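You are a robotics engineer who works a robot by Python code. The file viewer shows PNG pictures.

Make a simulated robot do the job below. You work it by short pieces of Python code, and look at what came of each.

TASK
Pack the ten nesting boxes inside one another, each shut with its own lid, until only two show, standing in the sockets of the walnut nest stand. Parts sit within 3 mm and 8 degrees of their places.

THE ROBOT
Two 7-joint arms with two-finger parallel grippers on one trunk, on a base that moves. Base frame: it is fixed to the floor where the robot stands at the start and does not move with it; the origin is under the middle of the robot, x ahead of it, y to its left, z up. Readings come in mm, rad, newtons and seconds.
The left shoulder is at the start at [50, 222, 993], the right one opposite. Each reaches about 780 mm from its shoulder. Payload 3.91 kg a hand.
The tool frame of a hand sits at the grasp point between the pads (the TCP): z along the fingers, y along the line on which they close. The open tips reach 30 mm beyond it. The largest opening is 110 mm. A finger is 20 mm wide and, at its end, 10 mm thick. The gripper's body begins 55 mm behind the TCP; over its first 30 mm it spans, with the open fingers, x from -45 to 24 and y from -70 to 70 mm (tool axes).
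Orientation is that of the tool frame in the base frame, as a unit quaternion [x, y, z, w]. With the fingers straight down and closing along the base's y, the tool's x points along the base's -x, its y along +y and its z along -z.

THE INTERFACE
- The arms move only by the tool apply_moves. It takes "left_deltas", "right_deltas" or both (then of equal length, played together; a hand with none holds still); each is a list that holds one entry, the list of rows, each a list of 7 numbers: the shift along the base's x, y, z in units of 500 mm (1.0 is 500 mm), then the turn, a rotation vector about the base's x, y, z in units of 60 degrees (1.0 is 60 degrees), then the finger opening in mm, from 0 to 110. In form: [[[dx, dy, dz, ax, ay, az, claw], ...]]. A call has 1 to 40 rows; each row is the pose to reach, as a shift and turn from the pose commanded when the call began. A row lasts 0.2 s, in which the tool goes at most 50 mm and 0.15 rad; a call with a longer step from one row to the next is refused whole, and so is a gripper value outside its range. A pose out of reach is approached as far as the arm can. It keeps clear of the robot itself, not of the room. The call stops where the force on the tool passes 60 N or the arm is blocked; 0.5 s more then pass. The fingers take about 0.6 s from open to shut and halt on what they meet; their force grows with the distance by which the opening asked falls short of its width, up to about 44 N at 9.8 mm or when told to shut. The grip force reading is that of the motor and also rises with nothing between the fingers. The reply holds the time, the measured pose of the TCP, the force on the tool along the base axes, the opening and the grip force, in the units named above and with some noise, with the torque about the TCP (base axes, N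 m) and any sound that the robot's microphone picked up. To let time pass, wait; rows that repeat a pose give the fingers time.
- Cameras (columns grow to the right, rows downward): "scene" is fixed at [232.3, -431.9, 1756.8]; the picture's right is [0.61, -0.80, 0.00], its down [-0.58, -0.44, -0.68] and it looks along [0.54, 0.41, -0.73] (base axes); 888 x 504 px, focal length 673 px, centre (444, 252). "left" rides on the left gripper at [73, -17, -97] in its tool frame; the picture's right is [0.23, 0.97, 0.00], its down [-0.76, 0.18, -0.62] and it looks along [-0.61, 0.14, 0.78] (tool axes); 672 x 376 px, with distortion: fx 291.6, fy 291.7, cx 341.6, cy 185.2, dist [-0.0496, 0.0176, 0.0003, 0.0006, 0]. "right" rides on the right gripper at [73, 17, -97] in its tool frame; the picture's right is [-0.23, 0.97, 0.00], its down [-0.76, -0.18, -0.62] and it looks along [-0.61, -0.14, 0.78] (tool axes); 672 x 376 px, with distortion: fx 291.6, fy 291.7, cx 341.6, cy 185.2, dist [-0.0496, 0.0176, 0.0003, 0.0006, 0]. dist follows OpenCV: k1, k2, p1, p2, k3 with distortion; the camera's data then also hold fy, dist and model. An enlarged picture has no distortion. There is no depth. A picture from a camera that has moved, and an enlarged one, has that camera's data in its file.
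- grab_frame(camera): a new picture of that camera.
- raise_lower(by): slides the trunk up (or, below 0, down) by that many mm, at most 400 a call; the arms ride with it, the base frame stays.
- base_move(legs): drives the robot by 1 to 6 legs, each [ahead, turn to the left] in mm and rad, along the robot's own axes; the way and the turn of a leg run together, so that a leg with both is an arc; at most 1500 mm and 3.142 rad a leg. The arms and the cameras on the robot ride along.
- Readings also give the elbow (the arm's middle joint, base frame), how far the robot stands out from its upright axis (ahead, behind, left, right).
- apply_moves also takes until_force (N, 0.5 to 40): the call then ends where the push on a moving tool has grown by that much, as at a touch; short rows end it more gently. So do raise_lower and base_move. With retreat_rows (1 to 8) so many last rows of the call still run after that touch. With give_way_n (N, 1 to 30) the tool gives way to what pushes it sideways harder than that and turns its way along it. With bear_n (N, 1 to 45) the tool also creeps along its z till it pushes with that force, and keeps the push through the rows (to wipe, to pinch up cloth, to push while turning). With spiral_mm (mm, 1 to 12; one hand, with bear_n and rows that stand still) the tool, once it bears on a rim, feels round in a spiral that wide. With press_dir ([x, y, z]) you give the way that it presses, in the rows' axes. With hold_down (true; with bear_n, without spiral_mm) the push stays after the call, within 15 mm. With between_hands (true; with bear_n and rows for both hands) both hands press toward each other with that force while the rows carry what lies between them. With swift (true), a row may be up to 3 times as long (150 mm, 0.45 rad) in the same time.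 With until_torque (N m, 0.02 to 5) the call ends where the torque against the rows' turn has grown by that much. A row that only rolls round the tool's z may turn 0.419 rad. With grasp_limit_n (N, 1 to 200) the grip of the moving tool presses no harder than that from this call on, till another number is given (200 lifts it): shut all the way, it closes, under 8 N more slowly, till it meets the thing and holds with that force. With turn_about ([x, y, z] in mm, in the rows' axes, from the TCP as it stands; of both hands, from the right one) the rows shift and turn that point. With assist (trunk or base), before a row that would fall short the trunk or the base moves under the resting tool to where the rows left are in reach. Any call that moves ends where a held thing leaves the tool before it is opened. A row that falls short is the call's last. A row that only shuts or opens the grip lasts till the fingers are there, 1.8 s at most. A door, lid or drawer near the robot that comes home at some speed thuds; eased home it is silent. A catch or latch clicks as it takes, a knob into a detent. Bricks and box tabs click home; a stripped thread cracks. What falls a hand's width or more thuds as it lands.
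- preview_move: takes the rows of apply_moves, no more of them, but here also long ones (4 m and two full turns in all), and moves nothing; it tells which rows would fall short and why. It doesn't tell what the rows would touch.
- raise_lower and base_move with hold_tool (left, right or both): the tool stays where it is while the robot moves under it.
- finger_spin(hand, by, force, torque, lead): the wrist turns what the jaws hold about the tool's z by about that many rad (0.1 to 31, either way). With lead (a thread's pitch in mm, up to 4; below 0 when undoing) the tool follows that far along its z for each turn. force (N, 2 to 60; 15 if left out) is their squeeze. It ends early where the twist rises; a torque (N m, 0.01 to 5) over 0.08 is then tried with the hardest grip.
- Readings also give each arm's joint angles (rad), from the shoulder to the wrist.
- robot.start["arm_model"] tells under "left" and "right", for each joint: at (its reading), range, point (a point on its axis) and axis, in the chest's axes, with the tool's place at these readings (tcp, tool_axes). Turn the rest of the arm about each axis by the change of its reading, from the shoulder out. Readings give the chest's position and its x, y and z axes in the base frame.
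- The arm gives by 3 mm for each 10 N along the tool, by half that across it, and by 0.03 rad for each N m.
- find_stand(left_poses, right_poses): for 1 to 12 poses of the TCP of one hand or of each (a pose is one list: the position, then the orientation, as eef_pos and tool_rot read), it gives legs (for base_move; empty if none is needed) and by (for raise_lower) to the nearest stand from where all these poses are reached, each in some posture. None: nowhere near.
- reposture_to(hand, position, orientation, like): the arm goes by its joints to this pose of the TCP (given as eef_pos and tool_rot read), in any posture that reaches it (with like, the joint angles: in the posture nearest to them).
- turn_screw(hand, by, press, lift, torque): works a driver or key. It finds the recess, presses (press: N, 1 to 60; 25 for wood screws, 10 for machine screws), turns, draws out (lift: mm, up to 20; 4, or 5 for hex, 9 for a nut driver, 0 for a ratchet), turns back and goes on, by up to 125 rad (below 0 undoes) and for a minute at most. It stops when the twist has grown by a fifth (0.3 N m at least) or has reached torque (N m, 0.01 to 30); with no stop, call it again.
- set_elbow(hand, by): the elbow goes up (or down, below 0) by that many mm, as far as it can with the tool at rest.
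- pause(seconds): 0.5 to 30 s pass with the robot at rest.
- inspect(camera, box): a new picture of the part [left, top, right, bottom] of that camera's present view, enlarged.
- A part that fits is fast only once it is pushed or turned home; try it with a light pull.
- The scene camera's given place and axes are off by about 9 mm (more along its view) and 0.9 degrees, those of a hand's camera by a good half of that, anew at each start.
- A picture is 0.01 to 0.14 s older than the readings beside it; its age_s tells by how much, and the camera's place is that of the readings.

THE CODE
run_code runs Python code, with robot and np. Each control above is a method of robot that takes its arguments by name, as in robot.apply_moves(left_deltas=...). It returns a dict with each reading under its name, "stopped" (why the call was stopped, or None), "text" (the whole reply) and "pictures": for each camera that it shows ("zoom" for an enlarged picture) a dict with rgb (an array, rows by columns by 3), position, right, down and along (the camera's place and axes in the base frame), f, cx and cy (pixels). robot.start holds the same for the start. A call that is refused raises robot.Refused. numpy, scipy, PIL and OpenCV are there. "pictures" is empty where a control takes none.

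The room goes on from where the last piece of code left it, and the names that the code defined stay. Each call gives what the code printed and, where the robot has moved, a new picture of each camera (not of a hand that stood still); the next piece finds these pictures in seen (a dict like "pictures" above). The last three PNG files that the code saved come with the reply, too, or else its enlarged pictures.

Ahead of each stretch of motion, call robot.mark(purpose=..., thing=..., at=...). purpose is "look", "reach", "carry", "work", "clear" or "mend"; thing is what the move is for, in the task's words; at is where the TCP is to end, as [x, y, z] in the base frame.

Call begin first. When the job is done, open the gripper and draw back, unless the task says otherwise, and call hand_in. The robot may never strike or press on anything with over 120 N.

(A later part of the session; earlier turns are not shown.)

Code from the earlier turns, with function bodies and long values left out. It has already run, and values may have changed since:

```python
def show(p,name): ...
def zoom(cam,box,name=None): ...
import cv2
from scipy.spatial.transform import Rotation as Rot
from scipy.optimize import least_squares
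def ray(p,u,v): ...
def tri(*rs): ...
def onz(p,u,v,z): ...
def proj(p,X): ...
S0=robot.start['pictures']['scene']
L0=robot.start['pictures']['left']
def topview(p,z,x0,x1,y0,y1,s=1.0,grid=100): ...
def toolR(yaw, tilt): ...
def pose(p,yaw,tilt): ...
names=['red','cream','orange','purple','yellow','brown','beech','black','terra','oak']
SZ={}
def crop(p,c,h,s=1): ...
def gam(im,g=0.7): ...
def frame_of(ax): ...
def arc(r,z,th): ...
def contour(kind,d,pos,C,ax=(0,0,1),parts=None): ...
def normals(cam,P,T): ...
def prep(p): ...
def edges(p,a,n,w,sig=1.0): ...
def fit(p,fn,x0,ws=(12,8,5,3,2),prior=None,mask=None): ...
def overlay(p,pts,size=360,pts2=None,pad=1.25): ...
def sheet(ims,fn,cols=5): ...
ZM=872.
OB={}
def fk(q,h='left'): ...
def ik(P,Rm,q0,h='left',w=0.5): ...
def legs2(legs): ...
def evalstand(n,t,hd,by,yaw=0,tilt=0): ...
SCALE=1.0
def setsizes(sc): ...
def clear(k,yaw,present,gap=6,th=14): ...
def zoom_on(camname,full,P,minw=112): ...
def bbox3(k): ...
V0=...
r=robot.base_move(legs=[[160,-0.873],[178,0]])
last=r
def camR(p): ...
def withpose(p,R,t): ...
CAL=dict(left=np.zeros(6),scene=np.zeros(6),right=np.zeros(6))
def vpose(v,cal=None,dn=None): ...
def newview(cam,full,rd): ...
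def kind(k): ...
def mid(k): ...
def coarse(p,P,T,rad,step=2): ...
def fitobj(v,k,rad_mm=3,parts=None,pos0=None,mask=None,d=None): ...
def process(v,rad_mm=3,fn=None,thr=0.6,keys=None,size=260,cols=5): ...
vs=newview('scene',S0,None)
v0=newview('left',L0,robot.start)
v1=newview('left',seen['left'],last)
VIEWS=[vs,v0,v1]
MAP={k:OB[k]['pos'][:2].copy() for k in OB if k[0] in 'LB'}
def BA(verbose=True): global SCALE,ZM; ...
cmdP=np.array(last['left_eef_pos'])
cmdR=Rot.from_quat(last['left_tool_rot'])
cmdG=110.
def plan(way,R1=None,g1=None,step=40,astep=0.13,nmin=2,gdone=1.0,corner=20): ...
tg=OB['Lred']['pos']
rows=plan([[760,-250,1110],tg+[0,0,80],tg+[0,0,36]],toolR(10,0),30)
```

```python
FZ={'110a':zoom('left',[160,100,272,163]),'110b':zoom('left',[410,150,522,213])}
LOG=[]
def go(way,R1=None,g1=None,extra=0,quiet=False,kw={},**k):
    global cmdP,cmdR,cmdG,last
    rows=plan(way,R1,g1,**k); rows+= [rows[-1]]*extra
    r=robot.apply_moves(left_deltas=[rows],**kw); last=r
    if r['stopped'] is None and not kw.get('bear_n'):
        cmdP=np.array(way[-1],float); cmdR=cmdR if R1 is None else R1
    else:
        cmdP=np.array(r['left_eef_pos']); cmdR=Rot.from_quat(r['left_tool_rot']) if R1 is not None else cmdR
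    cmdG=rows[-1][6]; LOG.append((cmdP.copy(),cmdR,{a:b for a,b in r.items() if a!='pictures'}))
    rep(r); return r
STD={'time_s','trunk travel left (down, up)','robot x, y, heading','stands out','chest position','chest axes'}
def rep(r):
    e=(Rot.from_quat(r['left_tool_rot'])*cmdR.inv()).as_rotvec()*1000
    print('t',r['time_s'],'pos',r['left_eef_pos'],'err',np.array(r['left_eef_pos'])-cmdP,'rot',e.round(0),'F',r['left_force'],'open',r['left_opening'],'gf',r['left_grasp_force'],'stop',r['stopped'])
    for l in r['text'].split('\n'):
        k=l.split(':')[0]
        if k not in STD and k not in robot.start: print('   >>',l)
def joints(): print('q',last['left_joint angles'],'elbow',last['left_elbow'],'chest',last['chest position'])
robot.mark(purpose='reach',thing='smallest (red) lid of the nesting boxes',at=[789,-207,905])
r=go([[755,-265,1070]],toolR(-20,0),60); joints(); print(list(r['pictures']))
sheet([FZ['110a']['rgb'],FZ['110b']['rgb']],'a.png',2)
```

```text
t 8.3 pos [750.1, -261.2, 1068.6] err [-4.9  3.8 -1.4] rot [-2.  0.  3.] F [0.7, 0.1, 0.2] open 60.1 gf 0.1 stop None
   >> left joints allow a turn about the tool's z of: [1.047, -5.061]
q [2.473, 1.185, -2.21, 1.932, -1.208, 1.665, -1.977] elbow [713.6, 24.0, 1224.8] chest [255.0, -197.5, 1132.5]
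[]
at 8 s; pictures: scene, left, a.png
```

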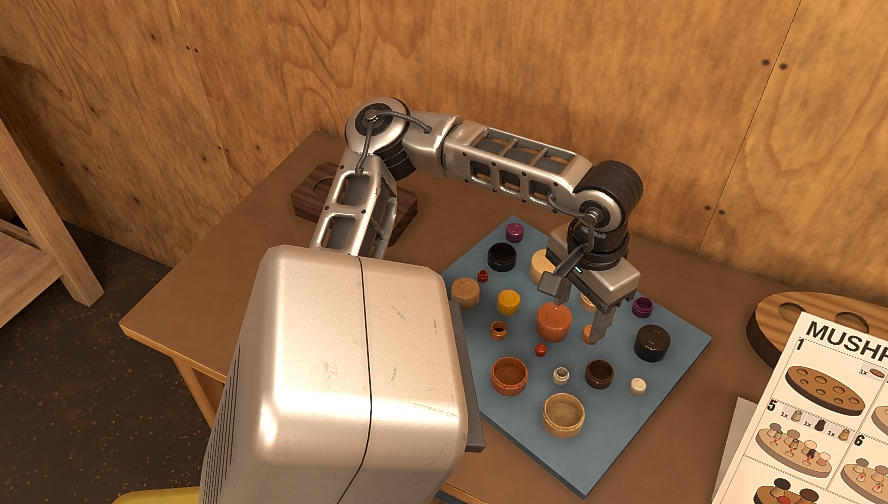

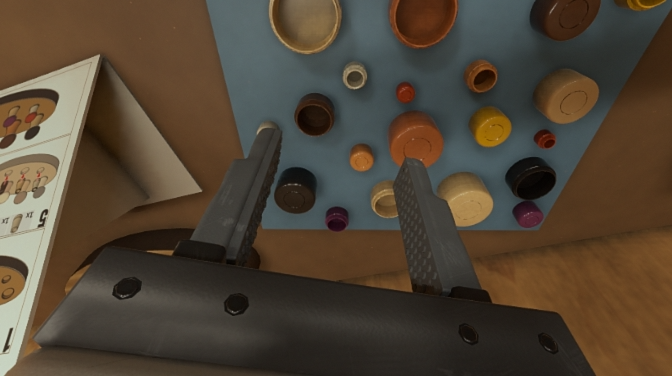

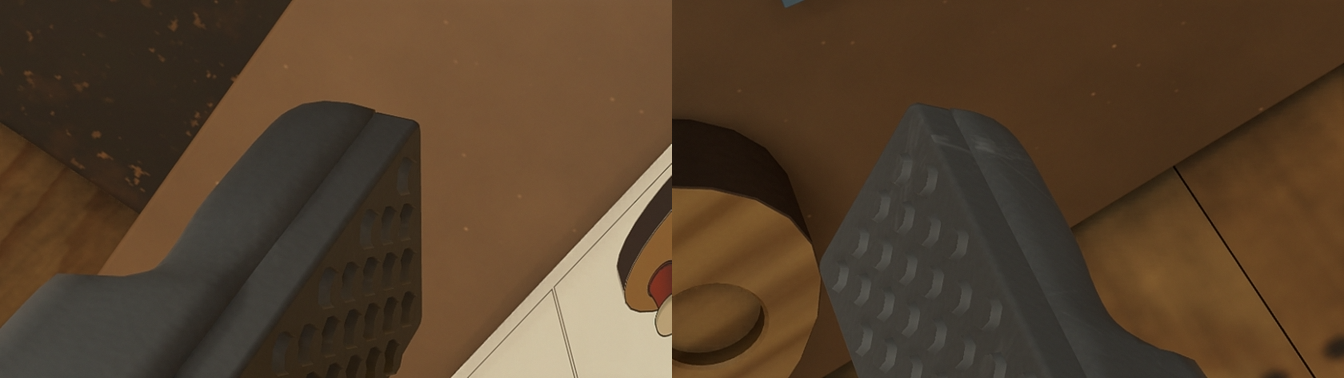

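```python
cmdP=np.array(last['left_eef_pos'])
import inspect as _i
def BA(verbose=True):
    global ZM,SCALE
    ids=sorted({o['id'] for v in VIEWS for o in v['obs'].values()}); ix={k:i for i,k in enumerate(ids)}
    hv=[v for v in VIEWS if v['cam']!='scene' and v['obs']]; allv=[VIEWS[0]]+hv
    x0=np.r_[CAL['left'],CAL['scene'],ZM,0,np.concatenate([MAP[k] for k in ids]),np.concatenate([v['dn'] for v in hv])]
    no=14+2*len(ids); SG=np.array([np.array([.4,.4,.4,1.5,1.5,1.5])*v.get('loose',1) for v in hv])
    D=[(np.array([ix[o['id']] for o in v['obs'].values()]),np.array([o['c'] for o in v['obs'].values()]),np.array([o.get('h',mid(k)[2]) for k,o in v['obs'].items()]),np.array([o['ppm'] for o in v['obs'].values()])) for v in allv]
    def res(x,det=False):
        out=[];xy=x[14:no].reshape(-1,2);dd=[]
        for j,v in enumerate(allv):
            R,t=vpose(v,x[6:12] if j==0 else x[:6],np.zeros(6) if j==0 else x[no+6*(j-1):no+6*j])
            i,c,h,ppm=D[j]; P=np.c_[xy[i],x[12]+h]; m=(P-t)@R
            rg=np.linalg.norm(c,axis=1);u=c/rg[:,None];al=(m*u).sum(1);lat=m-u*al[:,None]
            sg=np.hypot(0.08,0.4/ppm)
            out+= [(lat/sg[:,None]).ravel(),(al/rg-1-x[13]/100)/0.006]
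            dd.append(np.linalg.norm(lat,axis=1))
        if det: return dd
        return np.r_[np.concatenate(out),x[:3]/4,x[3:6]/8,x[6:9]/10,x[9:12]/16,(x[no:].reshape(-1,6)/SG).ravel(),EXTRA(x)]
    s=least_squares(res,x0,loss='soft_l1',f_scale=2.5);x=s.x
    sd=np.sqrt(np.diag(np.linalg.inv(s.jac.T@s.jac)))
    CAL['left']=x[:6].copy();CAL['scene']=x[6:12].copy();ZM=x[12];SCALE=1+x[13]/100
    for k in ids: MAP[k]=x[14+2*ix[k]:16+2*ix[k]].copy()
    for k in OB:
        i=OB[k].get('id',k)
        if i in MAP and not OB[k].get('gone'): OB[k]['pos']=np.r_[MAP[i],ZM]
    for j,v in enumerate(hv): v['dn']=x[no+6*j:no+6*j+6].copy()
    print('left',x[:6],'sd',sd[:6],'ZM %.2f +- %.2f scale %.4f'%(ZM,sd[12],SCALE),'xy sd',sd[14:16])
    if verbose:
        for v,d in list(zip(allv,res(x,True)))[-(99 if verbose is True else verbose):]: print(v['dn'],'res',d)
def EXTRA(x): return np.zeros(0)
v0['loose']=4;v1['loose']=4
HELD=None
def hidden(P,v,g=None):
    # is the sight line to P cut by fingers, gripper body, the held part or other parts?
    g=v['g'] if g is None else g
    C=vpose(v)[1]; Rt=Rot.from_quat(v['q']).as_matrix(); ts=np.linspace(0.02,0.985,160)
    W=C+ts[None,:,None]*(P-C)[:,None,:]; Q=(W-v['tcp'])@Rt; x,y,z=Q[...,0],np.abs(Q[...,1]),Q[...,2]
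    h=(np.abs(x)<12)&(y>g/2-1.5)&(y<g/2+12)&(z<31)&(z>-60)
    h|=(np.abs(x)<13)&(y>g/2-1.5)&(y<g/2+19)&(z<5)&(z>-60)
    h|=(x<26)&(x>-60)&(y<75)&(z<-52)
    if v.get('held') is not None:
        c,R,H=v['held']; d=W-c; h|=(np.hypot(d[...,0],d[...,1])<R+0.7)&(d[...,2]>-0.7)&(d[...,2]<H)
    return h.any(1)
def occl(P,v,k):
    C=vpose(v)[1]; h=np.zeros(len(P),bool); d=C-P; d/=np.linalg.norm(d,axis=1)[:,None]
    W=P[:,None,:]+np.arange(2,130,1.5)[None,:,None]*d[:,None,:]
    for j,o in OB.items():
        if j==k or j[0]=='S' or o.get('gone'): continue
        e=W-o['pos']; h|=((np.hypot(e[...,0],e[...,1])<o['R']+0.7)&(e[...,2]<o.get('Htot',o['H']))).any(1)
    return h
def look(keys=None,minvis=0.75,maxn=12):
    full=robot.grab_frame(camera='left')['pictures']['left']; v=newview('left',full,last); v['g']=last['left_opening']; v['cmd']=cmdP.copy()
    if HELD is not None: v['held']=(v['tcp']+Rot.from_quat(v['q']).apply(HELD['off']),HELD['R'],HELD['H'])
    pc=withpose(full,*vpose(v)); cand=[]
    for k,o in OB.items():
        if o.get('gone') or k[0]=='S': continue
        P=contour(kind(k),o,o['pos'],pc['position'])[0]
        dd=(P-pc['position']); 
        if ((dd@pc['along'])/np.linalg.norm(dd,axis=1)).min()<0.5: continue
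        a=proj(pc,P); vis=(a[:,0]>3)&(a[:,0]<669)&(a[:,1]>3)&(a[:,1]<373)&~hidden(P,v)&~occl(P,v,k)
        if vis.mean()>minvis or (keys and k in keys): cand.append((0 if keys and k in keys else np.linalg.norm(dd.mean(0)),k))
    for _,k in sorted(cand)[:maxn]: v['z'][k]=zoom_on('left',pc,bbox3(k))
    return v
v2=look(maxn=14); process(v2,10,'a.png'); VIEWS.append(v2); BA()
FZ['60a']=zoom('left',[210,105,322,168]);FZ['60b']=zoom('left',[360,140,472,203])
print(OB['Lred']['pos'])
for v in VIEWS[1:]:
    Rt=Rot.from_quat(v['q']).as_matrix(); print(Rt.T@(v['t']-v['tcp']),Rot.from_matrix(Rt.T@v['R']).as_rotvec()*1000)
```

```text
Bcream   [ 767.17 -254.9   872.12] [0.54 1.83 2.2 ] inl 0.86 mad 0.33
Bbrown   [ 802.86 -300.18  872.4 ] [0.3  1.87 2.48] inl 0.90 mad 0.21
Lred     [ 790.84 -205.28  869.92] [1.43 1.88 0.01] inl 0.86 mad 0.24
Borange  [ 780.66 -133.17  872.05] [0.52 1.46 2.14] inl 0.77 mad 0.34
Lterra   [ 841.38 -196.94  870.7 ] [1.2  1.89 0.79] inl 0.84 mad 0.23
Lorange  [ 862.22 -255.59  871.26] [0.83 1.76 1.34] inl 0.87 mad 0.22
Lyellow  [ 836.01 -115.54  870.25] [1.42 2.12 0.34] inl 0.77 mad 0.24
Lblack   [ 899.04 -340.83  870.29] [1.46 1.43 0.38] inl 0.90 mad 0.11
Lbeech   [807.11 -48.75 871.09] [1.1  1.71 1.18] inl 0.71 mad 0.38
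Bred     [860.64 -47.48 871.29] [0.81 1.65 1.37] inl 0.98 mad 0.19
Bpurple  [ 959.91 -297.3   872.03] [0.31 1.56 2.12] inl 0.94 mad 0.19
Bblack   [913.06 -51.9  871.9 ] [0.39 1.29 1.99] inl 0.83 mad 0.38
Lpurple  [978.31 -36.21 869.96] [2.1  2.38 0.05] inl 0.93 mad 0.07
left [  0.78  -3.45  -2.24  -1.96  -9.14 -11.47] sd [2.93 3.35 3.61 2.4  3.07 3.38] ZM 872.20 +- 4.19 scale 0.9975 xy sd [3.59 3.65]
[0. 0. 0. 0. 0. 0.] res [0.02 0.08 0.04 0.09 0.   0.05 0.06 0.08 0.02 0.   0.11 0.05 0.05 0.03 0.04 0.   0.08 0.03 0.01 0.04]
[ 0.31 -0.11  0.46 -3.97 -1.1  -1.13] res [0.03 0.24 0.07 0.07 0.4  0.1 ]
[ 0.46  1.5   0.18  0.06 -1.49 -0.63] res [0.05 0.07 0.1  0.1  0.11 0.03 0.04 0.06 0.03 0.05]
[-0.04 -0.07 -0.04 -0.27 -0.01  0.19] res [0.02 0.04 0.05 0.02 0.03 0.03 0.03 0.11 0.05 0.05 0.14 0.06 0.08]
[ 788.55 -204.25  872.2 ]
[ 74.93 -16.15 -97.1 ] [-567.94 -449.99 1288.44]
[ 74.84 -17.11 -96.64] [-567.58 -452.41 1284.37]
[ 71.92 -16.44 -98.99] [-566.41 -450.48 1288.05]
at 8 s; pictures: a.png
```

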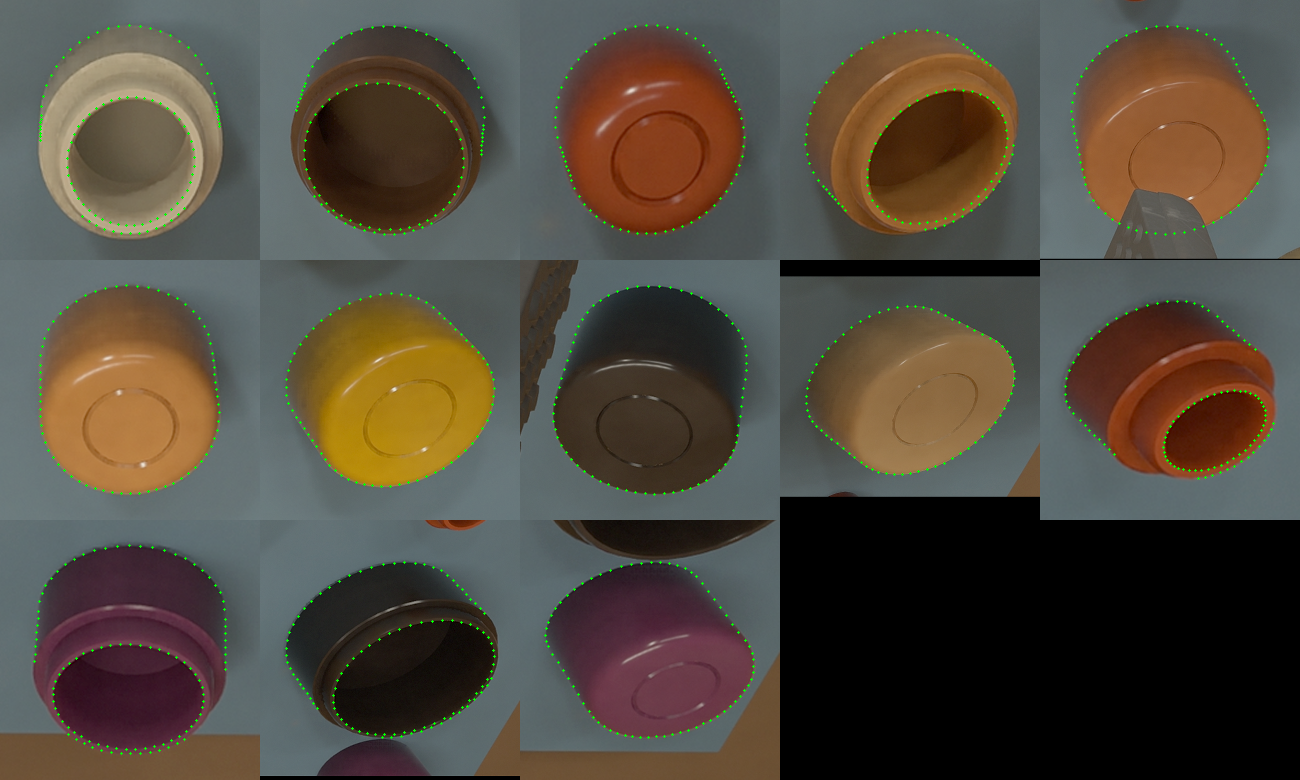

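```python
tg=OB['Lred']['pos']
r=go([[tg[0],tg[1],ZM+30+52]],toolR(10,0),30); joints()
v3=look(keys=['Lred']); process(v3,6,'a.png'); VIEWS.append(v3); BA()
FZ['30a']=zoom('left',[245,112,357,175]);FZ['30b']=zoom('left',[325,132,437,195])
sheet([gam(FZ[k]['rgb']) for k in FZ],'b.png',2)
v=v3;Rt=Rot.from_quat(v['q']).as_matrix(); print(Rt.T@(v['t']-v['tcp']),Rot.from_matrix(Rt.T@v['R']).as_rotvec()*1000)
```

```text
t 10.0 pos [790.1, -204.6, 955.4] err [ 1.55 -0.35  1.2 ] rot [-4. -2.  6.] F [-0.5, 0.3, 0.2] open 30.3 gf 0.2 stop None
   >> left joints allow a turn about the tool's z of: [1.222, -4.538]
q [2.224, 1.468, -2.217, 1.983, -1.517, 1.546, -1.62] elbow [704.6, 75.9, 1149.2] chest [255.0, -197.3, 1132.6]
Lred     [ 788.74 -201.26  871.37] [ 0.19  2.99 -0.83] inl 0.91 mad 0.45
Bcream   [ 765.82 -250.66  872.7 ] [-0.19  3.03  0.5 ] inl 0.97 mad 0.47
Bbrown   [ 801.96 -295.87  872.18] [-0.06  2.88 -0.02] inl 0.80 mad 0.30
Borange  [ 778.69 -129.02  872.45] [-0.22  2.88  0.25] inl 0.86 mad 0.42
Lbrown   [727.76 -69.71 871.16] [ 0.21  3.85 -1.05] inl 0.79 mad 0.25
Lcream   [ 817.6 -350.5  872.8] [-0.59  3.98  0.6 ] inl 0.74 mad 0.51
Lbeech   [804.56 -44.54 871.78] [ 0.1   3.38 -0.43] inl 0.74 mad 0.25
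Bred     [857.94 -42.93 872.11] [-0.05  3.36 -0.09] inl 0.99 mad 0.20
left [  2.18  -6.74  -4.57   0.05  -8.17 -14.02] sd [1.13 2.91 3.54 1.72 2.36 2.7 ] ZM 871.87 +- 4.53 scale 0.9964 xy sd [1.35 1.48]
[0. 0. 0. 0. 0. 0.] res [0.07 0.11 0.12 0.08 0.   0.12 0.05 0.07 0.04 0.   0.08 0.1  0.05 0.07 0.02 0.1  0.08 0.06 0.01 0.04]
[ 0.09  0.26  0.06 -3.01 -2.11 -1.09] res [0.05 0.23 0.08 0.07 0.43 0.11]
[ 0.19 -0.04 -0.15 -0.5  -1.4   0.03] res [0.06 0.13 0.14 0.1  0.1  0.03 0.04 0.05 0.03 0.03]
[-0.02  0.17 -0.12  0.23 -0.05  0.69] res [0.02 0.01 0.03 0.03 0.04 0.02 0.02 0.09 0.04 0.03 0.13 0.06 0.09]
[ 0.02 -0.17  0.13 -0.53 -0.13 -0.49] res [0.05 0.01 0.15 0.07 0.06 0.1  0.08 0.06]
[ 72.65 -15.1  -98.46] [-569.09 -451.14 1287.82]
at 10 s; pictures: scene, left, a.png, b.png
```

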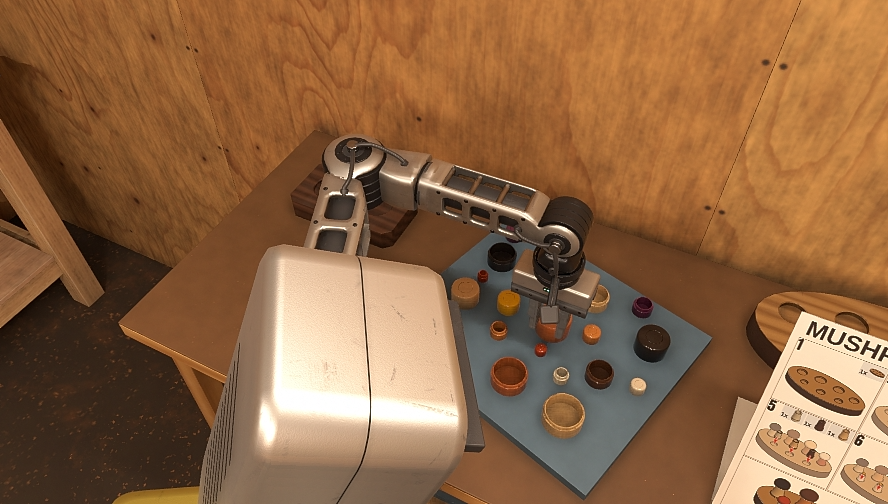

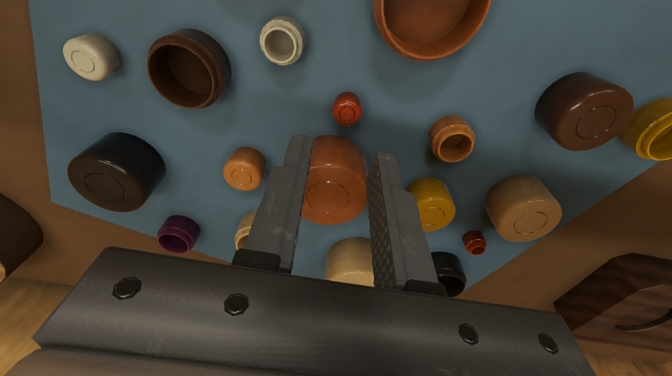

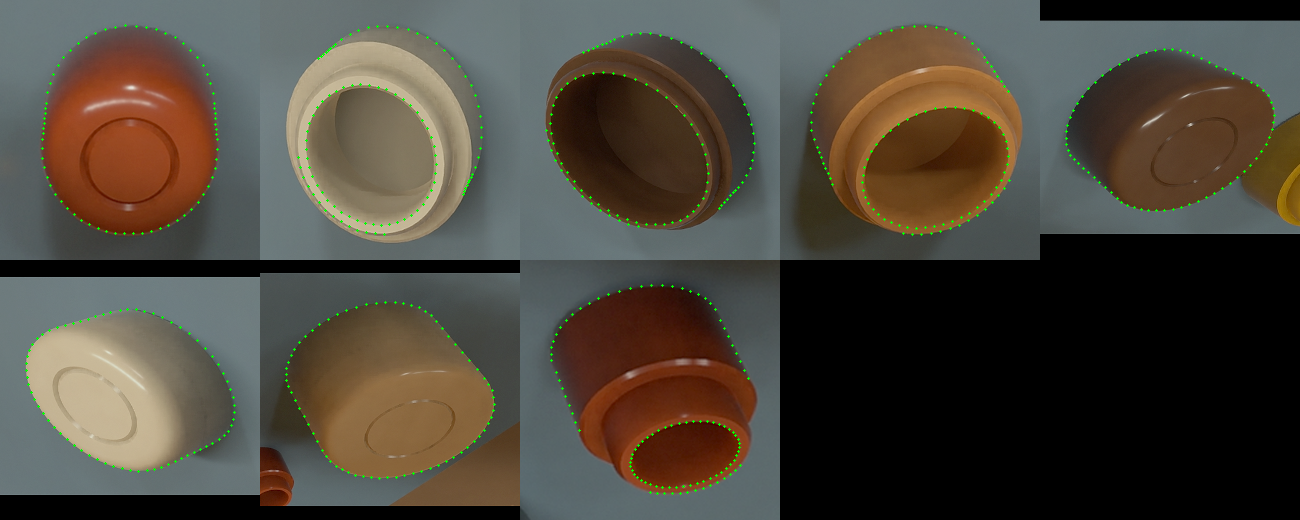

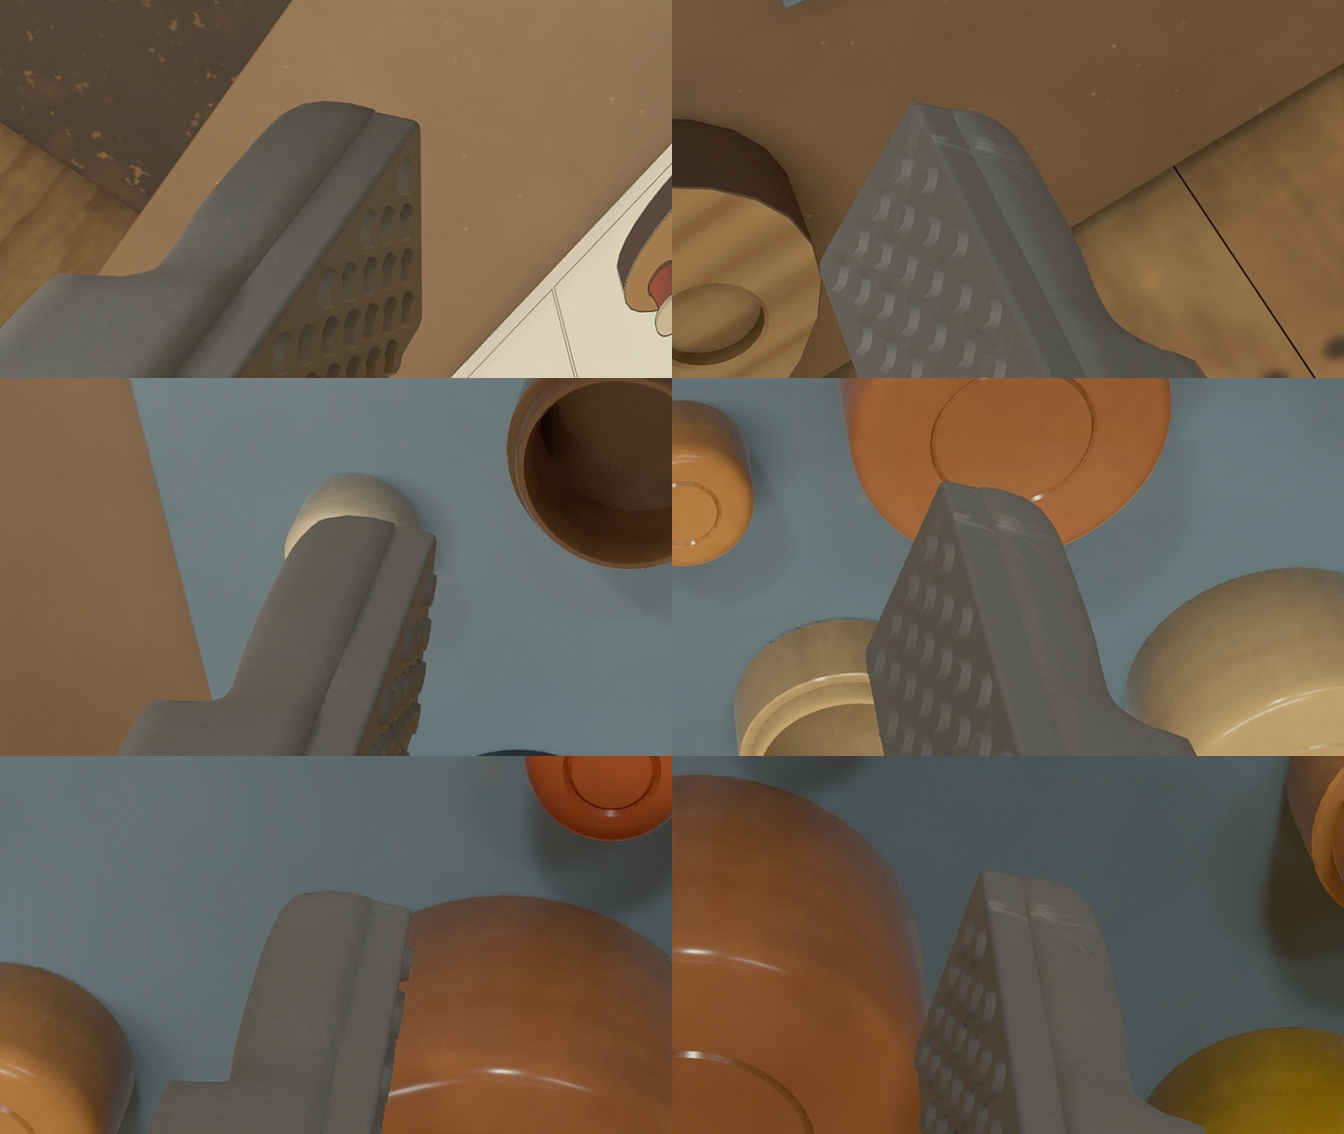

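```python
FP={'110a':(110.1,-1,{'n':(418,122),'j':(375,111)}),'110b':(110.1,1,{'n':(243,103),'j':(280,110),'f':(148,265)}),
'60a':(60.1,-1,{'n':(435,155),'j':(394,145)}),'60b':(60.1,1,{'n':(271,104),'j':(310,110),'f':(194,277)}),
'30a':(30.2,-1,{'n':(411,152),'j':(370,142)}),'30b':(30.2,1,{'n':(312,115),'j':(352,120),'f':(243,296)})}
Rnom=Rot.from_rotvec(np.array([-567.8,-451,1287.5])/1000).as_matrix()
def fres(x):
    R=Rnom@Rot.from_rotvec(x[3:6]/1000).as_matrix(); out=[]
    for k,(g,s,pts) in FP.items():
        p=withpose({a:b for a,b in FZ[k].items() if a!='rgb'},R,x[:3])
        for nm,uv in pts.items():
            X={'n':[x[6],s*(g/2+x[7]),30],'f':[-x[6],s*(g/2+x[7]),30],'j':[x[8],s*(g/2+x[9]),30]}[nm]
            out.append((proj(p,X)[0]-uv)/(1.5 if nm!='f' else 3))
    return np.r_[np.concatenate(out),(x[3:6]-CAL['left'][3:])/3]
s=least_squares(fres,np.r_[73,-17,-97,CAL['left'][3:],10,0.5,10,4]); print(s.x,np.sqrt(np.diag(np.linalg.inv(s.jac.T@s.jac))),s.fun)
FX=s.x.copy()
print('BA cam in tool',np.array([73,-17,-97])+Rnom@CAL['left'][:3])
R=Rnom@Rot.from_rotvec(FX[3:6]/1000).as_matrix()
p=withpose(FZ['30a'],R,FX[:3])
for uv in [(230,325),(168,325),(240,270),(290,150)]:
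    o,d=ray(p,*uv); print(o+d*(9-o[0])/d[0])
```

```text
[ 80.86 -16.98 -93.72  -0.18  -9.32 -12.27   9.76   1.     9.93   4.38] [0.43 0.37 0.34 2.93 2.37 1.   0.11 0.09 0.12 0.1 ] [ 0.05 -0.67 -0.4  -0.87  0.03  0.22 -0.38 -0.41  0.03  0.82  0.77  0.99  0.13  0.38  0.26 -0.35 -0.18 -0.08 -0.12  0.23 -0.33  0.57 -0.3   0.12  0.14 -0.58
 -0.22  0.5   1.01 -0.63 -0.08 -0.38  0.58]
BA cam in tool [ 81.41 -16.72 -96.37]
[  9.   -26.03   3.27]
[  9.   -29.98   1.91]
[  9.   -26.47   9.98]
[  9.   -25.49  27.77]
at 10 s; pictures: none, as the robot has not moved
```

```python
tipC=(Rnom@Rot.from_rotvec(FX[3:6]/1000).as_matrix()).T@(np.array([0,0,30])-FX[:3])
def EXTRA(x):
    R=Rnom@Rot.from_rotvec(x[3:6]/1000).as_matrix()
    return np.r_[(np.array([73,-17,-97])+Rnom@x[:3]+R@tipC-[0,0,30])/0.3,(x[5]-FX[5])/1.5]
BA()
def vtool(v):
    R,t=vpose(v); Rt=R@(Rnom@Rot.from_rotvec(CAL['left'][3:]/1000).as_matrix()).T
    return t+R@tipC-30*Rt[:,2],Rt
def vrep(v):
    p,Rt=vtool(v); print('visual tcp',p,'minus reading',p-v['tcp'],'minus cmd',p-v.get('cmd',p),'z axis',Rt[:,2]*1000)
for v in VIEWS[1:]: vrep(v)
def grasp_pt(k,depth): return OB[k]['pos']+[0,0,OB[k]['H']-depth+30]
off=vtool(v3)[0]-cmdP
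tg=grasp_pt('Lred',9); print(tg)
r=go([tg-off],step=25)
v4=look(keys=['Lred']); process(v4,3,'a.png'); VIEWS.append(v4); BA(2); vrep(v4); print('target',grasp_pt('Lred',9))
show(v4['z']['Lred'],'b.png')
```

```text
left [  1.77  -8.03  -2.25  -0.06  -8.87 -12.66] sd [0.38 0.38 0.3  1.67 1.83 1.3 ] ZM 869.20 +- 0.70 scale 0.9968 xy sd [0.77 0.57]
[0. 0. 0. 0. 0. 0.] res [0.06 0.1  0.12 0.08 0.   0.11 0.05 0.08 0.05 0.   0.07 0.1  0.05 0.06 0.03 0.1  0.07 0.06 0.01 0.04]
[ 0.31  0.76  0.21 -3.13 -2.18 -0.8 ] res [0.05 0.23 0.08 0.08 0.43 0.13]
[ 0.24  0.19 -0.17 -0.36 -1.43  0.16] res [0.06 0.13 0.14 0.1  0.1  0.03 0.04 0.05 0.03 0.03]
[ 0.02  0.28 -0.12  0.22 -0.09  0.85] res [0.02 0.01 0.03 0.04 0.03 0.02 0.02 0.1  0.04 0.04 0.13 0.06 0.09]
[-0.05 -0.33  0.12 -0.76 -0.15 -0.4 ] res [0.05 0.01 0.15 0.08 0.06 0.1  0.08 0.06]
visual tcp [ 432.77  170.76 1167.68] minus reading [-1.73  1.66  0.28] minus cmd [0. 0. 0.] z axis [    1.41    -2.24 -1000.  ]
visual tcp [ 669.68 -413.62 1306.46] minus reading [-1.02  1.48 -0.44] minus cmd [0. 0. 0.] z axis [   -1.03     2.76 -1000.  ]
visual tcp [ 751.16 -260.78 1070.38] minus reading [1.06 0.42 1.78] minus cmd [1.06 0.42 1.78] z axis [   -1.62    -1.88 -1000.  ]
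visual tcp [ 790.07 -202.89  957.06] minus reading [-0.03  1.71  1.66] minus cmd [1.52 1.35 2.85] z axis [   3.11   -3.48 -999.99]
[ 784.47 -202.41  904.5 ]
t 11.3 pos [784.6, -202.2, 903.9] err [1.65 1.56 2.25] rot [-1. -6.  4.] F [0.1, -0.2, -0.3] open 30.3 gf 0.0 stop None
   >> left joints allow a turn about the tool's z of: [1.396, -4.538]
Lred     [ 784.14 -201.65  868.11] [-0.32  0.76 -1.09] inl 0.87 mad 0.27
Bcream   [ 761.41 -250.96  868.8 ] [-0.65  0.86 -0.4 ] inl 0.96 mad 0.39
Bbrown   [ 797.58 -296.21  868.38] [-0.52  0.63 -0.82] inl 0.86 mad 0.39
Borange  [ 774.39 -129.19  868.32] [-0.35  0.84 -0.88] inl 0.80 mad 0.43
left [  1.66  -8.01  -2.27   0.28  -8.35 -12.84] sd [0.37 0.38 0.3  1.59 1.72 1.3 ] ZM 868.74 +- 0.58 scale 0.9981 xy sd [0.68 0.52]
[-0.2  -0.08 -0.14 -0.71 -0.12 -0.61] res [0.03 0.02 0.15 0.08 0.05 0.11 0.08 0.05]
[ 0.31 -0.44  0.39 -0.02 -0.17  0.55] res [0.04 0.07 0.02 0.01]
visual tcp [ 785.02 -201.86  903.98] minus reading [0.42 0.34 0.08] minus cmd [2.07 1.9  2.33] z axis [   3.46   -1.77 -999.99]
target [ 784.32 -202.16  904.04]
at 11 s; pictures: scene, left, a.png, b.png
```

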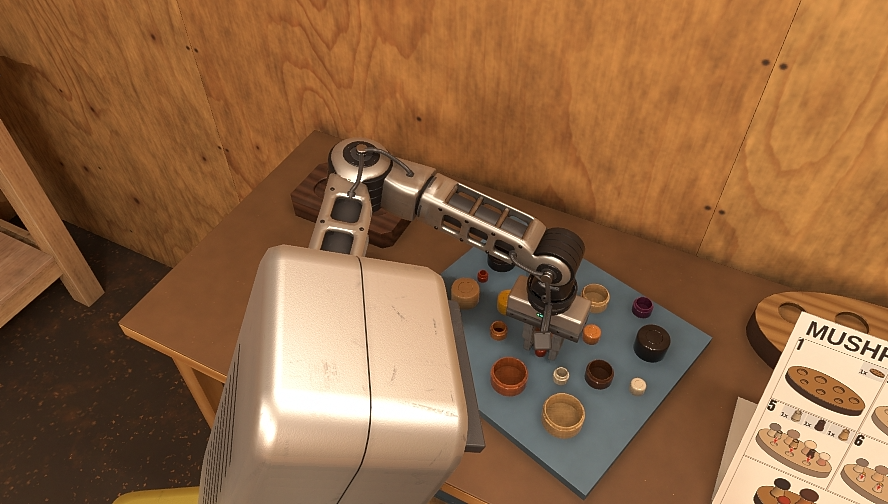

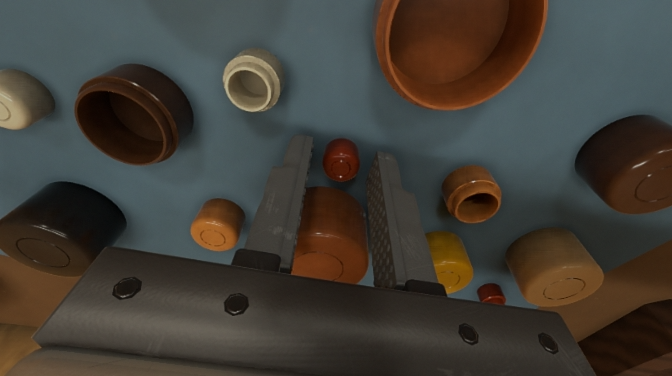

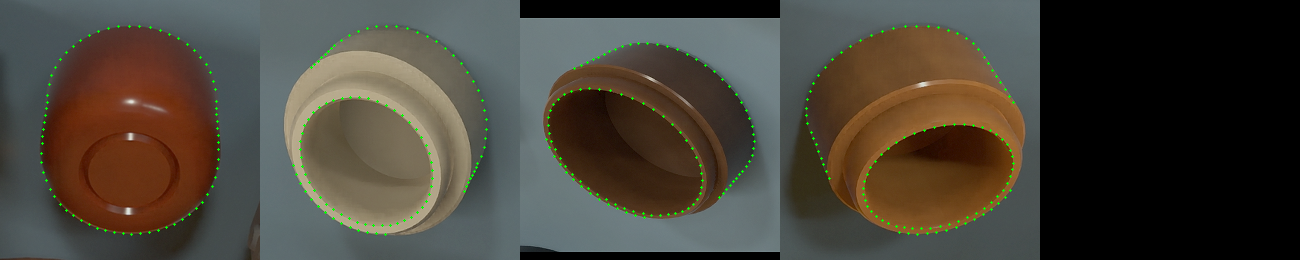

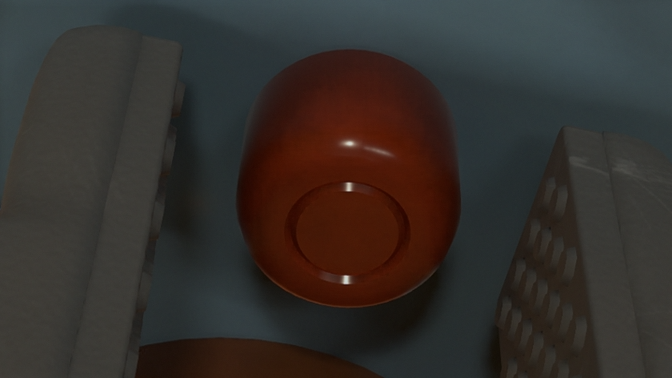

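```python
def grip(limit=25):
    global last,cmdG
    r=robot.apply_moves(left_deltas=[[[0,0,0,0,0,0,0]]],grasp_limit_n=limit); last=r; cmdG=0.; rep(r); return r
def fitheld(v,k,d,pos0,parts=None,zprior=30,tilt=True,rad_mm=1.5,kd='L'):
    p=withpose(v['z'][k],*vpose(v)); C=p['position']; pos=np.array(pos0,float)
    ppm=p['f']/((pos-C)@p['along']); vv=dict(v); vv['held']=None
    fn=lambda x: contour(kd,d,x[:3],C,ax=(x[3]/100,x[4]/100,1),parts=parts)
    msk=lambda P,a,lab: ~hidden(P,vv,g=v['g']+2.5)
    if rad_mm>0:
        P,T,_=fn(np.r_[pos,0,0]); m=msk(P,0,0)
        sh=coarse(p,P[m],T[m],int(rad_mm*ppm)); a=proj(p,pos)[0]+sh; pos=onz(p,a[0],a[1],pos[2])
    tp=3 if tilt else 0.01
    x,f=fit(p,fn,np.r_[pos,0,0],ws=(8,5,3,2,2),prior=[30,30,zprior,tp,tp],mask=msk); f['p']=p; f['x']=x
    f['n_in']=int((f['ok']&(np.abs(f['r'])<1.2)).sum())
    return f
grip(25)
v=look(keys=['Lred']); process(v,2,keys=[k for k in v['z'] if k!='Lred']); VIEWS.append(v); BA(1); vrep(v)
for tl in (False,True):
    f=fitheld(v,'Lred',OB['Lred'],OB['Lred']['pos'],tilt=tl,zprior=0.05); print(f['x'],f['x'][:3]-OB['Lred']['pos'],f['mad'],f['n_in'])
    tp,Rt=vtool(v); print('in tool',Rt.T@(f['x'][:3]-tp))
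sheet([overlay(f['p'],f['a'][f['ok']],600,pad=1.8)],'a.png',1)
```

```text
t 12.4 pos [784.8, -202.1, 903.8] err [1.85 1.66 2.15] rot [-1. -6.  4.] F [0.3, -0.1, 0.2] open 17.7 gf 21.6 stop None
   >> left_mean force: [0.27, -0.07, -0.04]
   >> right_mean force: [0.16, 0.08, -0.01]
   >> left joints allow a turn about the tool's z of: [1.396, -4.538]
Bcream   [ 761.37 -251.03  868.88] [-0.56  0.57  0.14] inl 0.96 mad 0.37
Bbrown   [ 797.59 -296.28  868.41] [-0.4   0.41 -0.33] inl 0.87 mad 0.40
Borange  [ 774.32 -129.26  868.37] [-0.27  0.43 -0.37] inl 0.79 mad 0.42
left [  1.6   -8.02  -2.28   0.34  -7.99 -12.92] sd [0.36 0.38 0.3  1.56 1.67 1.3 ] ZM 868.59 +- 0.52 scale 0.9986 xy sd [0.64 0.49]
[ 0.23 -0.31  0.22  0.11 -0.08  0.52] res [0.04 0.02 0.02]
visual tcp [ 785.03 -201.67  903.71] minus reading [ 0.23  0.43 -0.09] minus cmd [2.09 2.09 2.06] z axis [   3.5    -1.91 -999.99]
[ 784.09 -201.92  868.58   -0.      0.  ] [-0.16  0.13 -0.01] 0.49882119733811886 42
in tool [ 1.08  0.01 35.12]
[ 784.36 -202.06  868.59   -4.09    1.37] [ 0.11 -0.01 -0.  ] 0.1974371266306722 43
in tool [ 0.84 -0.17 35.12]
at 12 s; pictures: scene, left, a.png
```

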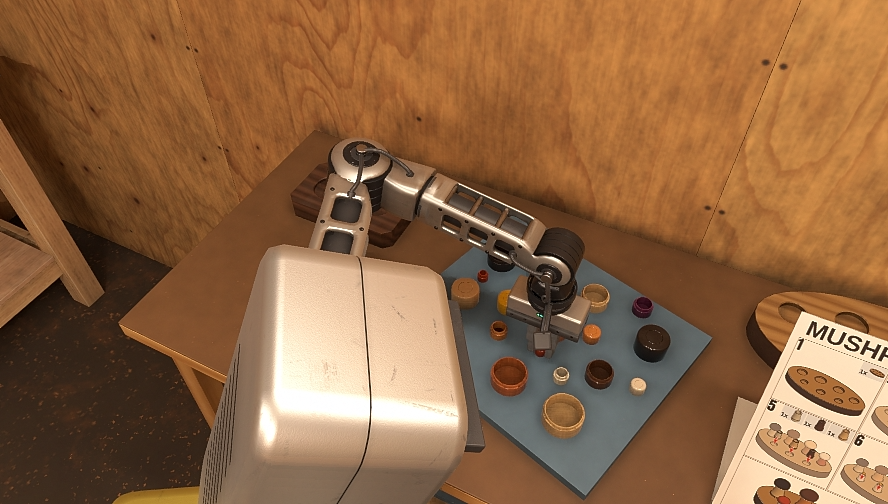

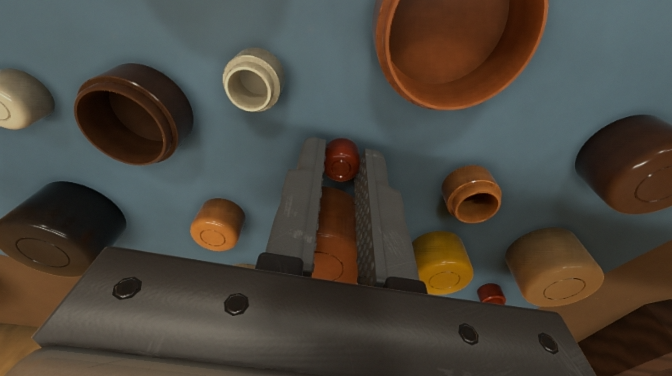

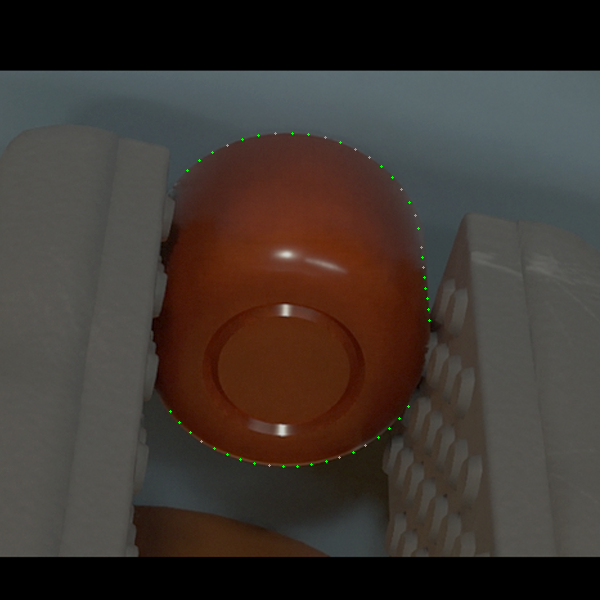

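```python
def sethold(v,k):
    global HELD,off
    f=fitheld(v,k,OB[k],OB[k]['pos'],tilt=False,zprior=0.05); tp,Rt=vtool(v)
    f2=fitheld(v,k,OB[k],f['x'][:3],tilt=True,zprior=0.05,rad_mm=0)
    HELD=dict(k=k,off=Rt.T@(f['x'][:3]-tp),R=OB[k]['R'],H=OB[k]['H'],ax=Rt.T@[0,0,1.],ref=v['z'][k],tilt0=f2['x'][3:],drop=0.)
    OB[k]['gone']=True; off=tp-cmdP
    print('held',k,'in tool',HELD['off'],'moved',f['x'][:3]-OB[k]['pos'],'tilt fit',f2['x'][3:],'mad',round(f['mad'],2),f['n_in'])
    return f
sethold(v,'Lred')
def tcp_for(P,R1): return np.array(P)-R1.apply(HELD['off'])
def heldbox(v):
    tp,Rt=vtool(v); c=tp+Rt@HELD['off']; th=np.linspace(0,6.28,16)
    return np.vstack([arc(HELD['R'],-HELD['drop'],th)[0],arc(HELD['R'],HELD['H'],th)[0]])+c
def check(target,fn='a.png',parts=None,ba=True,rad=3):
    # localise the camera on the free parts, then measure the held lid and the target in the same picture
    global off
    v=look(minvis=0.7); ks=[k for k in v['z'] if k!=target]
    process(v,rad,keys=ks); 
    if ba and len(v['obs'])>=1: VIEWS.append(v); BA(1)
    vrep(v); pc=withpose(v['full'],*vpose(v)); tp,Rt=vtool(v); off=tp-cmdP
    k=HELD['k']; v['z'][k]=zoom_on('left',pc,heldbox(v)); pred=tp+Rt@HELD['off']
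    f=fitheld(v,k,OB[k],pred,tilt=False,zprior=0.05); f2=fitheld(v,k,OB[k],f['x'][:3],tilt=True,zprior=0.05,rad_mm=0)
    print('lid at',f['x'][:3],'slip',f['x'][:3]-pred,'tilt change %',f2['x'][3:]-HELD['tilt0'],'mad',round(f['mad'],2),f['n_in'])
    ims=[overlay(f['p'],f['a'][f['ok']],500,pad=1.5)]; v['lid']=f['x'][:3]
    if target:
        v['held']=(f['x'][:3]-[0,0,HELD['drop']],HELD['R'],HELD['H']+HELD['drop'])
        v['z'][target]=zoom_on('left',pc,bbox3(target))
        o=OB[target]; p=withpose(v['z'][target],*vpose(v))
        fnn=lambda x: contour(kind(target),o,np.r_[x,o['pos'][2]],p['position'],parts=parts or ['bot','side','rimi'])
        x,g=fit(p,fnn,o['pos'][:2],ws=(8,5,3,2),prior=[9,9],mask=lambda P,a,l:~hidden(P,v)&~occl(P,v,target))
        print('target seen',x,'minus map',x-o['pos'][:2],'mad',round(g['mad'],2),int(g['ok'].sum()))
        print('MAP-LID',o['pos']-f['x'][:3],'SEEN-LID',x-f['x'][:2]); v['tgt']=x
        if g['ok'].sum()>2: ims.append(overlay(p,g['a'][g['ok']],500,pad=1.7))
    sheet(ims,fn,len(ims)); return v
R1=toolR(10,0); B=OB['Bred']
tg=tcp_for(B['pos']+[0,0,B['H']+5],R1)
robot.mark(purpose='carry',thing='red lid onto the red box',at=[float(a) for a in tcp_for(B['pos']+[0,0,B['Hs']],R1)])
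zc=cmdP[2]+55
r=go([[cmdP[0],cmdP[1],zc],[*(tg-off)[:2],zc],tg-off],R1); joints()
v=check('Bred')
```

```text
held Lred in tool [ 1.08  0.01 35.12] moved [-0.16  0.13 -0.01] tilt fit [-3.98  1.39] mad 0.5 42
t 14.9 pos [855.6, -46.4, 926.0] err [ 3.25 -0.69  2.85] rot [ 1. -6.  4.] F [0.1, 0.1, -0.8] open 17.7 gf 22.1 stop None
   >> left joints allow a turn about the tool's z of: [0.698, -5.236]
q [2.103, 1.855, -2.018, 1.766, -1.702, 1.66, -2.176] elbow [638.4, 144.4, 1094.1] chest [255.0, -197.4, 1132.6]
Lyellow  [ 829.81 -113.82  867.59] [ 1.1  -1.42 -1.  ] inl 0.66 mad 0.38
Loak     [ 926.63 -129.54  867.42] [ 1.43 -1.43 -1.17] inl 0.84 mad 0.19
left [  1.89  -8.07  -2.29  -0.03 -10.04 -11.82] sd [0.35 0.37 0.3  1.5  1.5  1.18] ZM 868.68 +- 0.47 scale 0.9975 xy sd [0.57 0.45]
[-0.39  0.63  0.26 -0.03 -0.41 -0.47] res [0.06 0.07]
visual tcp [855.38 -46.19 926.11] minus reading [-0.22  0.21  0.11] minus cmd [ 3.02 -0.49  2.96] z axis [   4.82   -2.46 -999.99]
lid at [854.51 -46.54 890.99] slip [ 0.04 -0.08  0.01] tilt change % [ 4.65 -2.34] mad 0.23 39
target seen [853.24 -44.96] minus map [-0.42 -0.57] mad 0.88 38
MAP-LID [ -0.86   2.14 -22.3 ] SEEN-LID [-1.27  1.57]
at 15 s; pictures: scene, left, a.png
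```

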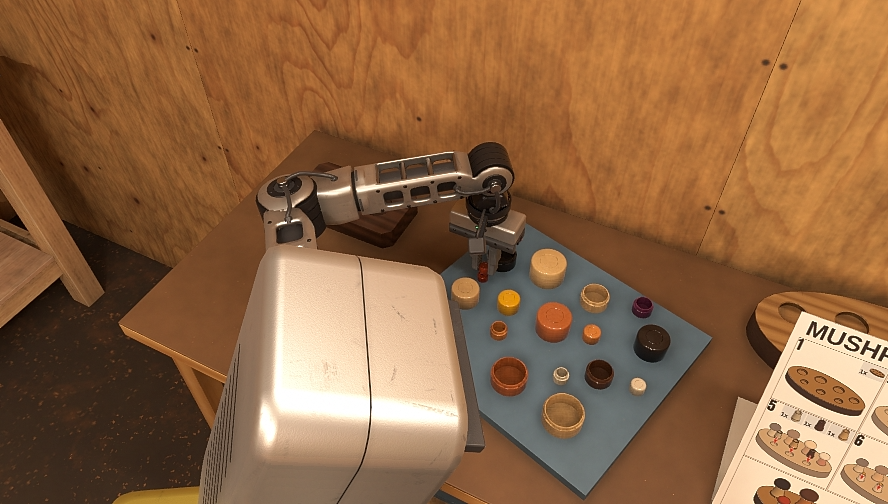

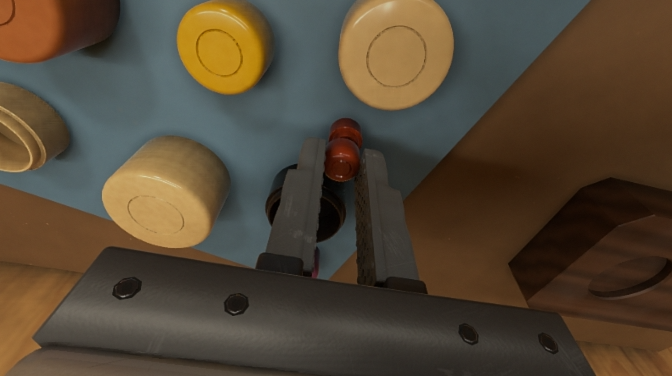

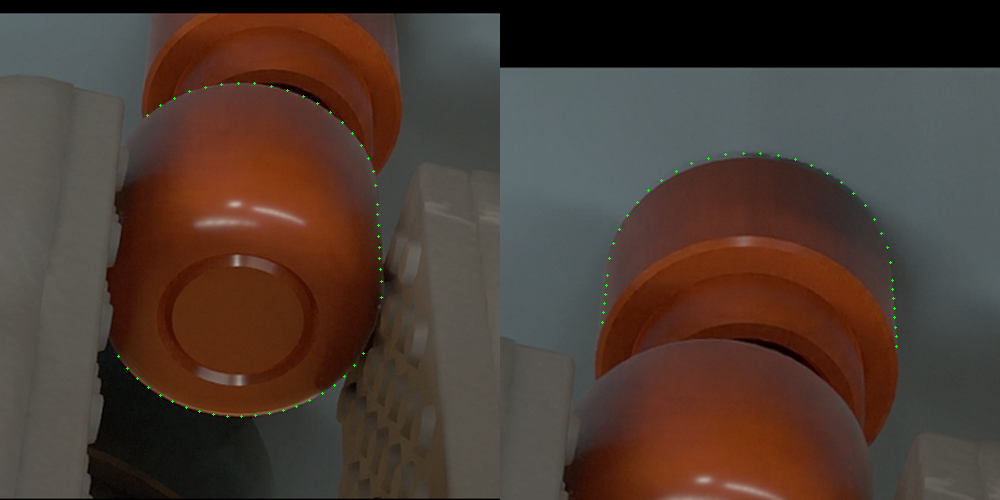

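```python
r=go([cmdP+[-1.0,1.65,-4.0]],nmin=3)
v=check('Bred',ba=True)
def showpair(v,target,fn='b.png',size=800):
    p=withpose(v['z'][target],*vpose(v)); o=OB[target]
    P=contour('B',o,np.r_[v['tgt'],o['pos'][2]],p['position'],parts=['bot','side','sh','neckb','rimi'])[0]; P=P[~hidden(P,v)]
    Q=contour('L',OB[HELD['k']],v['lid'],p['position'],parts=['bot','side'])[0]
    sheet([overlay(p,proj(p,P),size,pts2=proj(p,Q),pad=1.4)],fn,1)
showpair(v,'Bred')
```

```text
t 15.8 pos [853.4, -44.8, 921.2] err [ 2.05 -0.74  2.05] rot [ 1. -6.  4.] F [-0.1, 1.0, -0.1] open 17.7 gf 21.3 stop None
   >> left joints allow a turn about the tool's z of: [0.698, -5.236]
Lyellow  [ 829.51 -111.85  869.26] [0.59 1.03 0.58] inl 0.76 mad 0.35
left [  1.87  -8.11  -2.29  -0.26  -9.97 -11.65] sd [0.35 0.37 0.3  1.49 1.45 1.14] ZM 868.48 +- 0.45 scale 0.9990 xy sd [0.54 0.44]
[-0.44 -0.53 -0.19 -0.08  0.16 -0.23] res [0.04]
visual tcp [853.07 -42.99 922.54] minus reading [-0.33  1.81  1.34] minus cmd [1.72 1.07 3.39] z axis [   2.65   -2.68 -999.99]
lid at [852.14 -43.32 887.42] slip [ 0.05 -0.06  0.  ] tilt change % [ 6.32 -0.96] mad 0.37 37
target seen [853.65 -43.97] minus map [-0.36  0.02] mad 0.95 28
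MAP-LID [  1.87  -0.68 -18.94] SEEN-LID [ 1.51 -0.65]
at 16 s; pictures: scene, left, a.png, b.png
```

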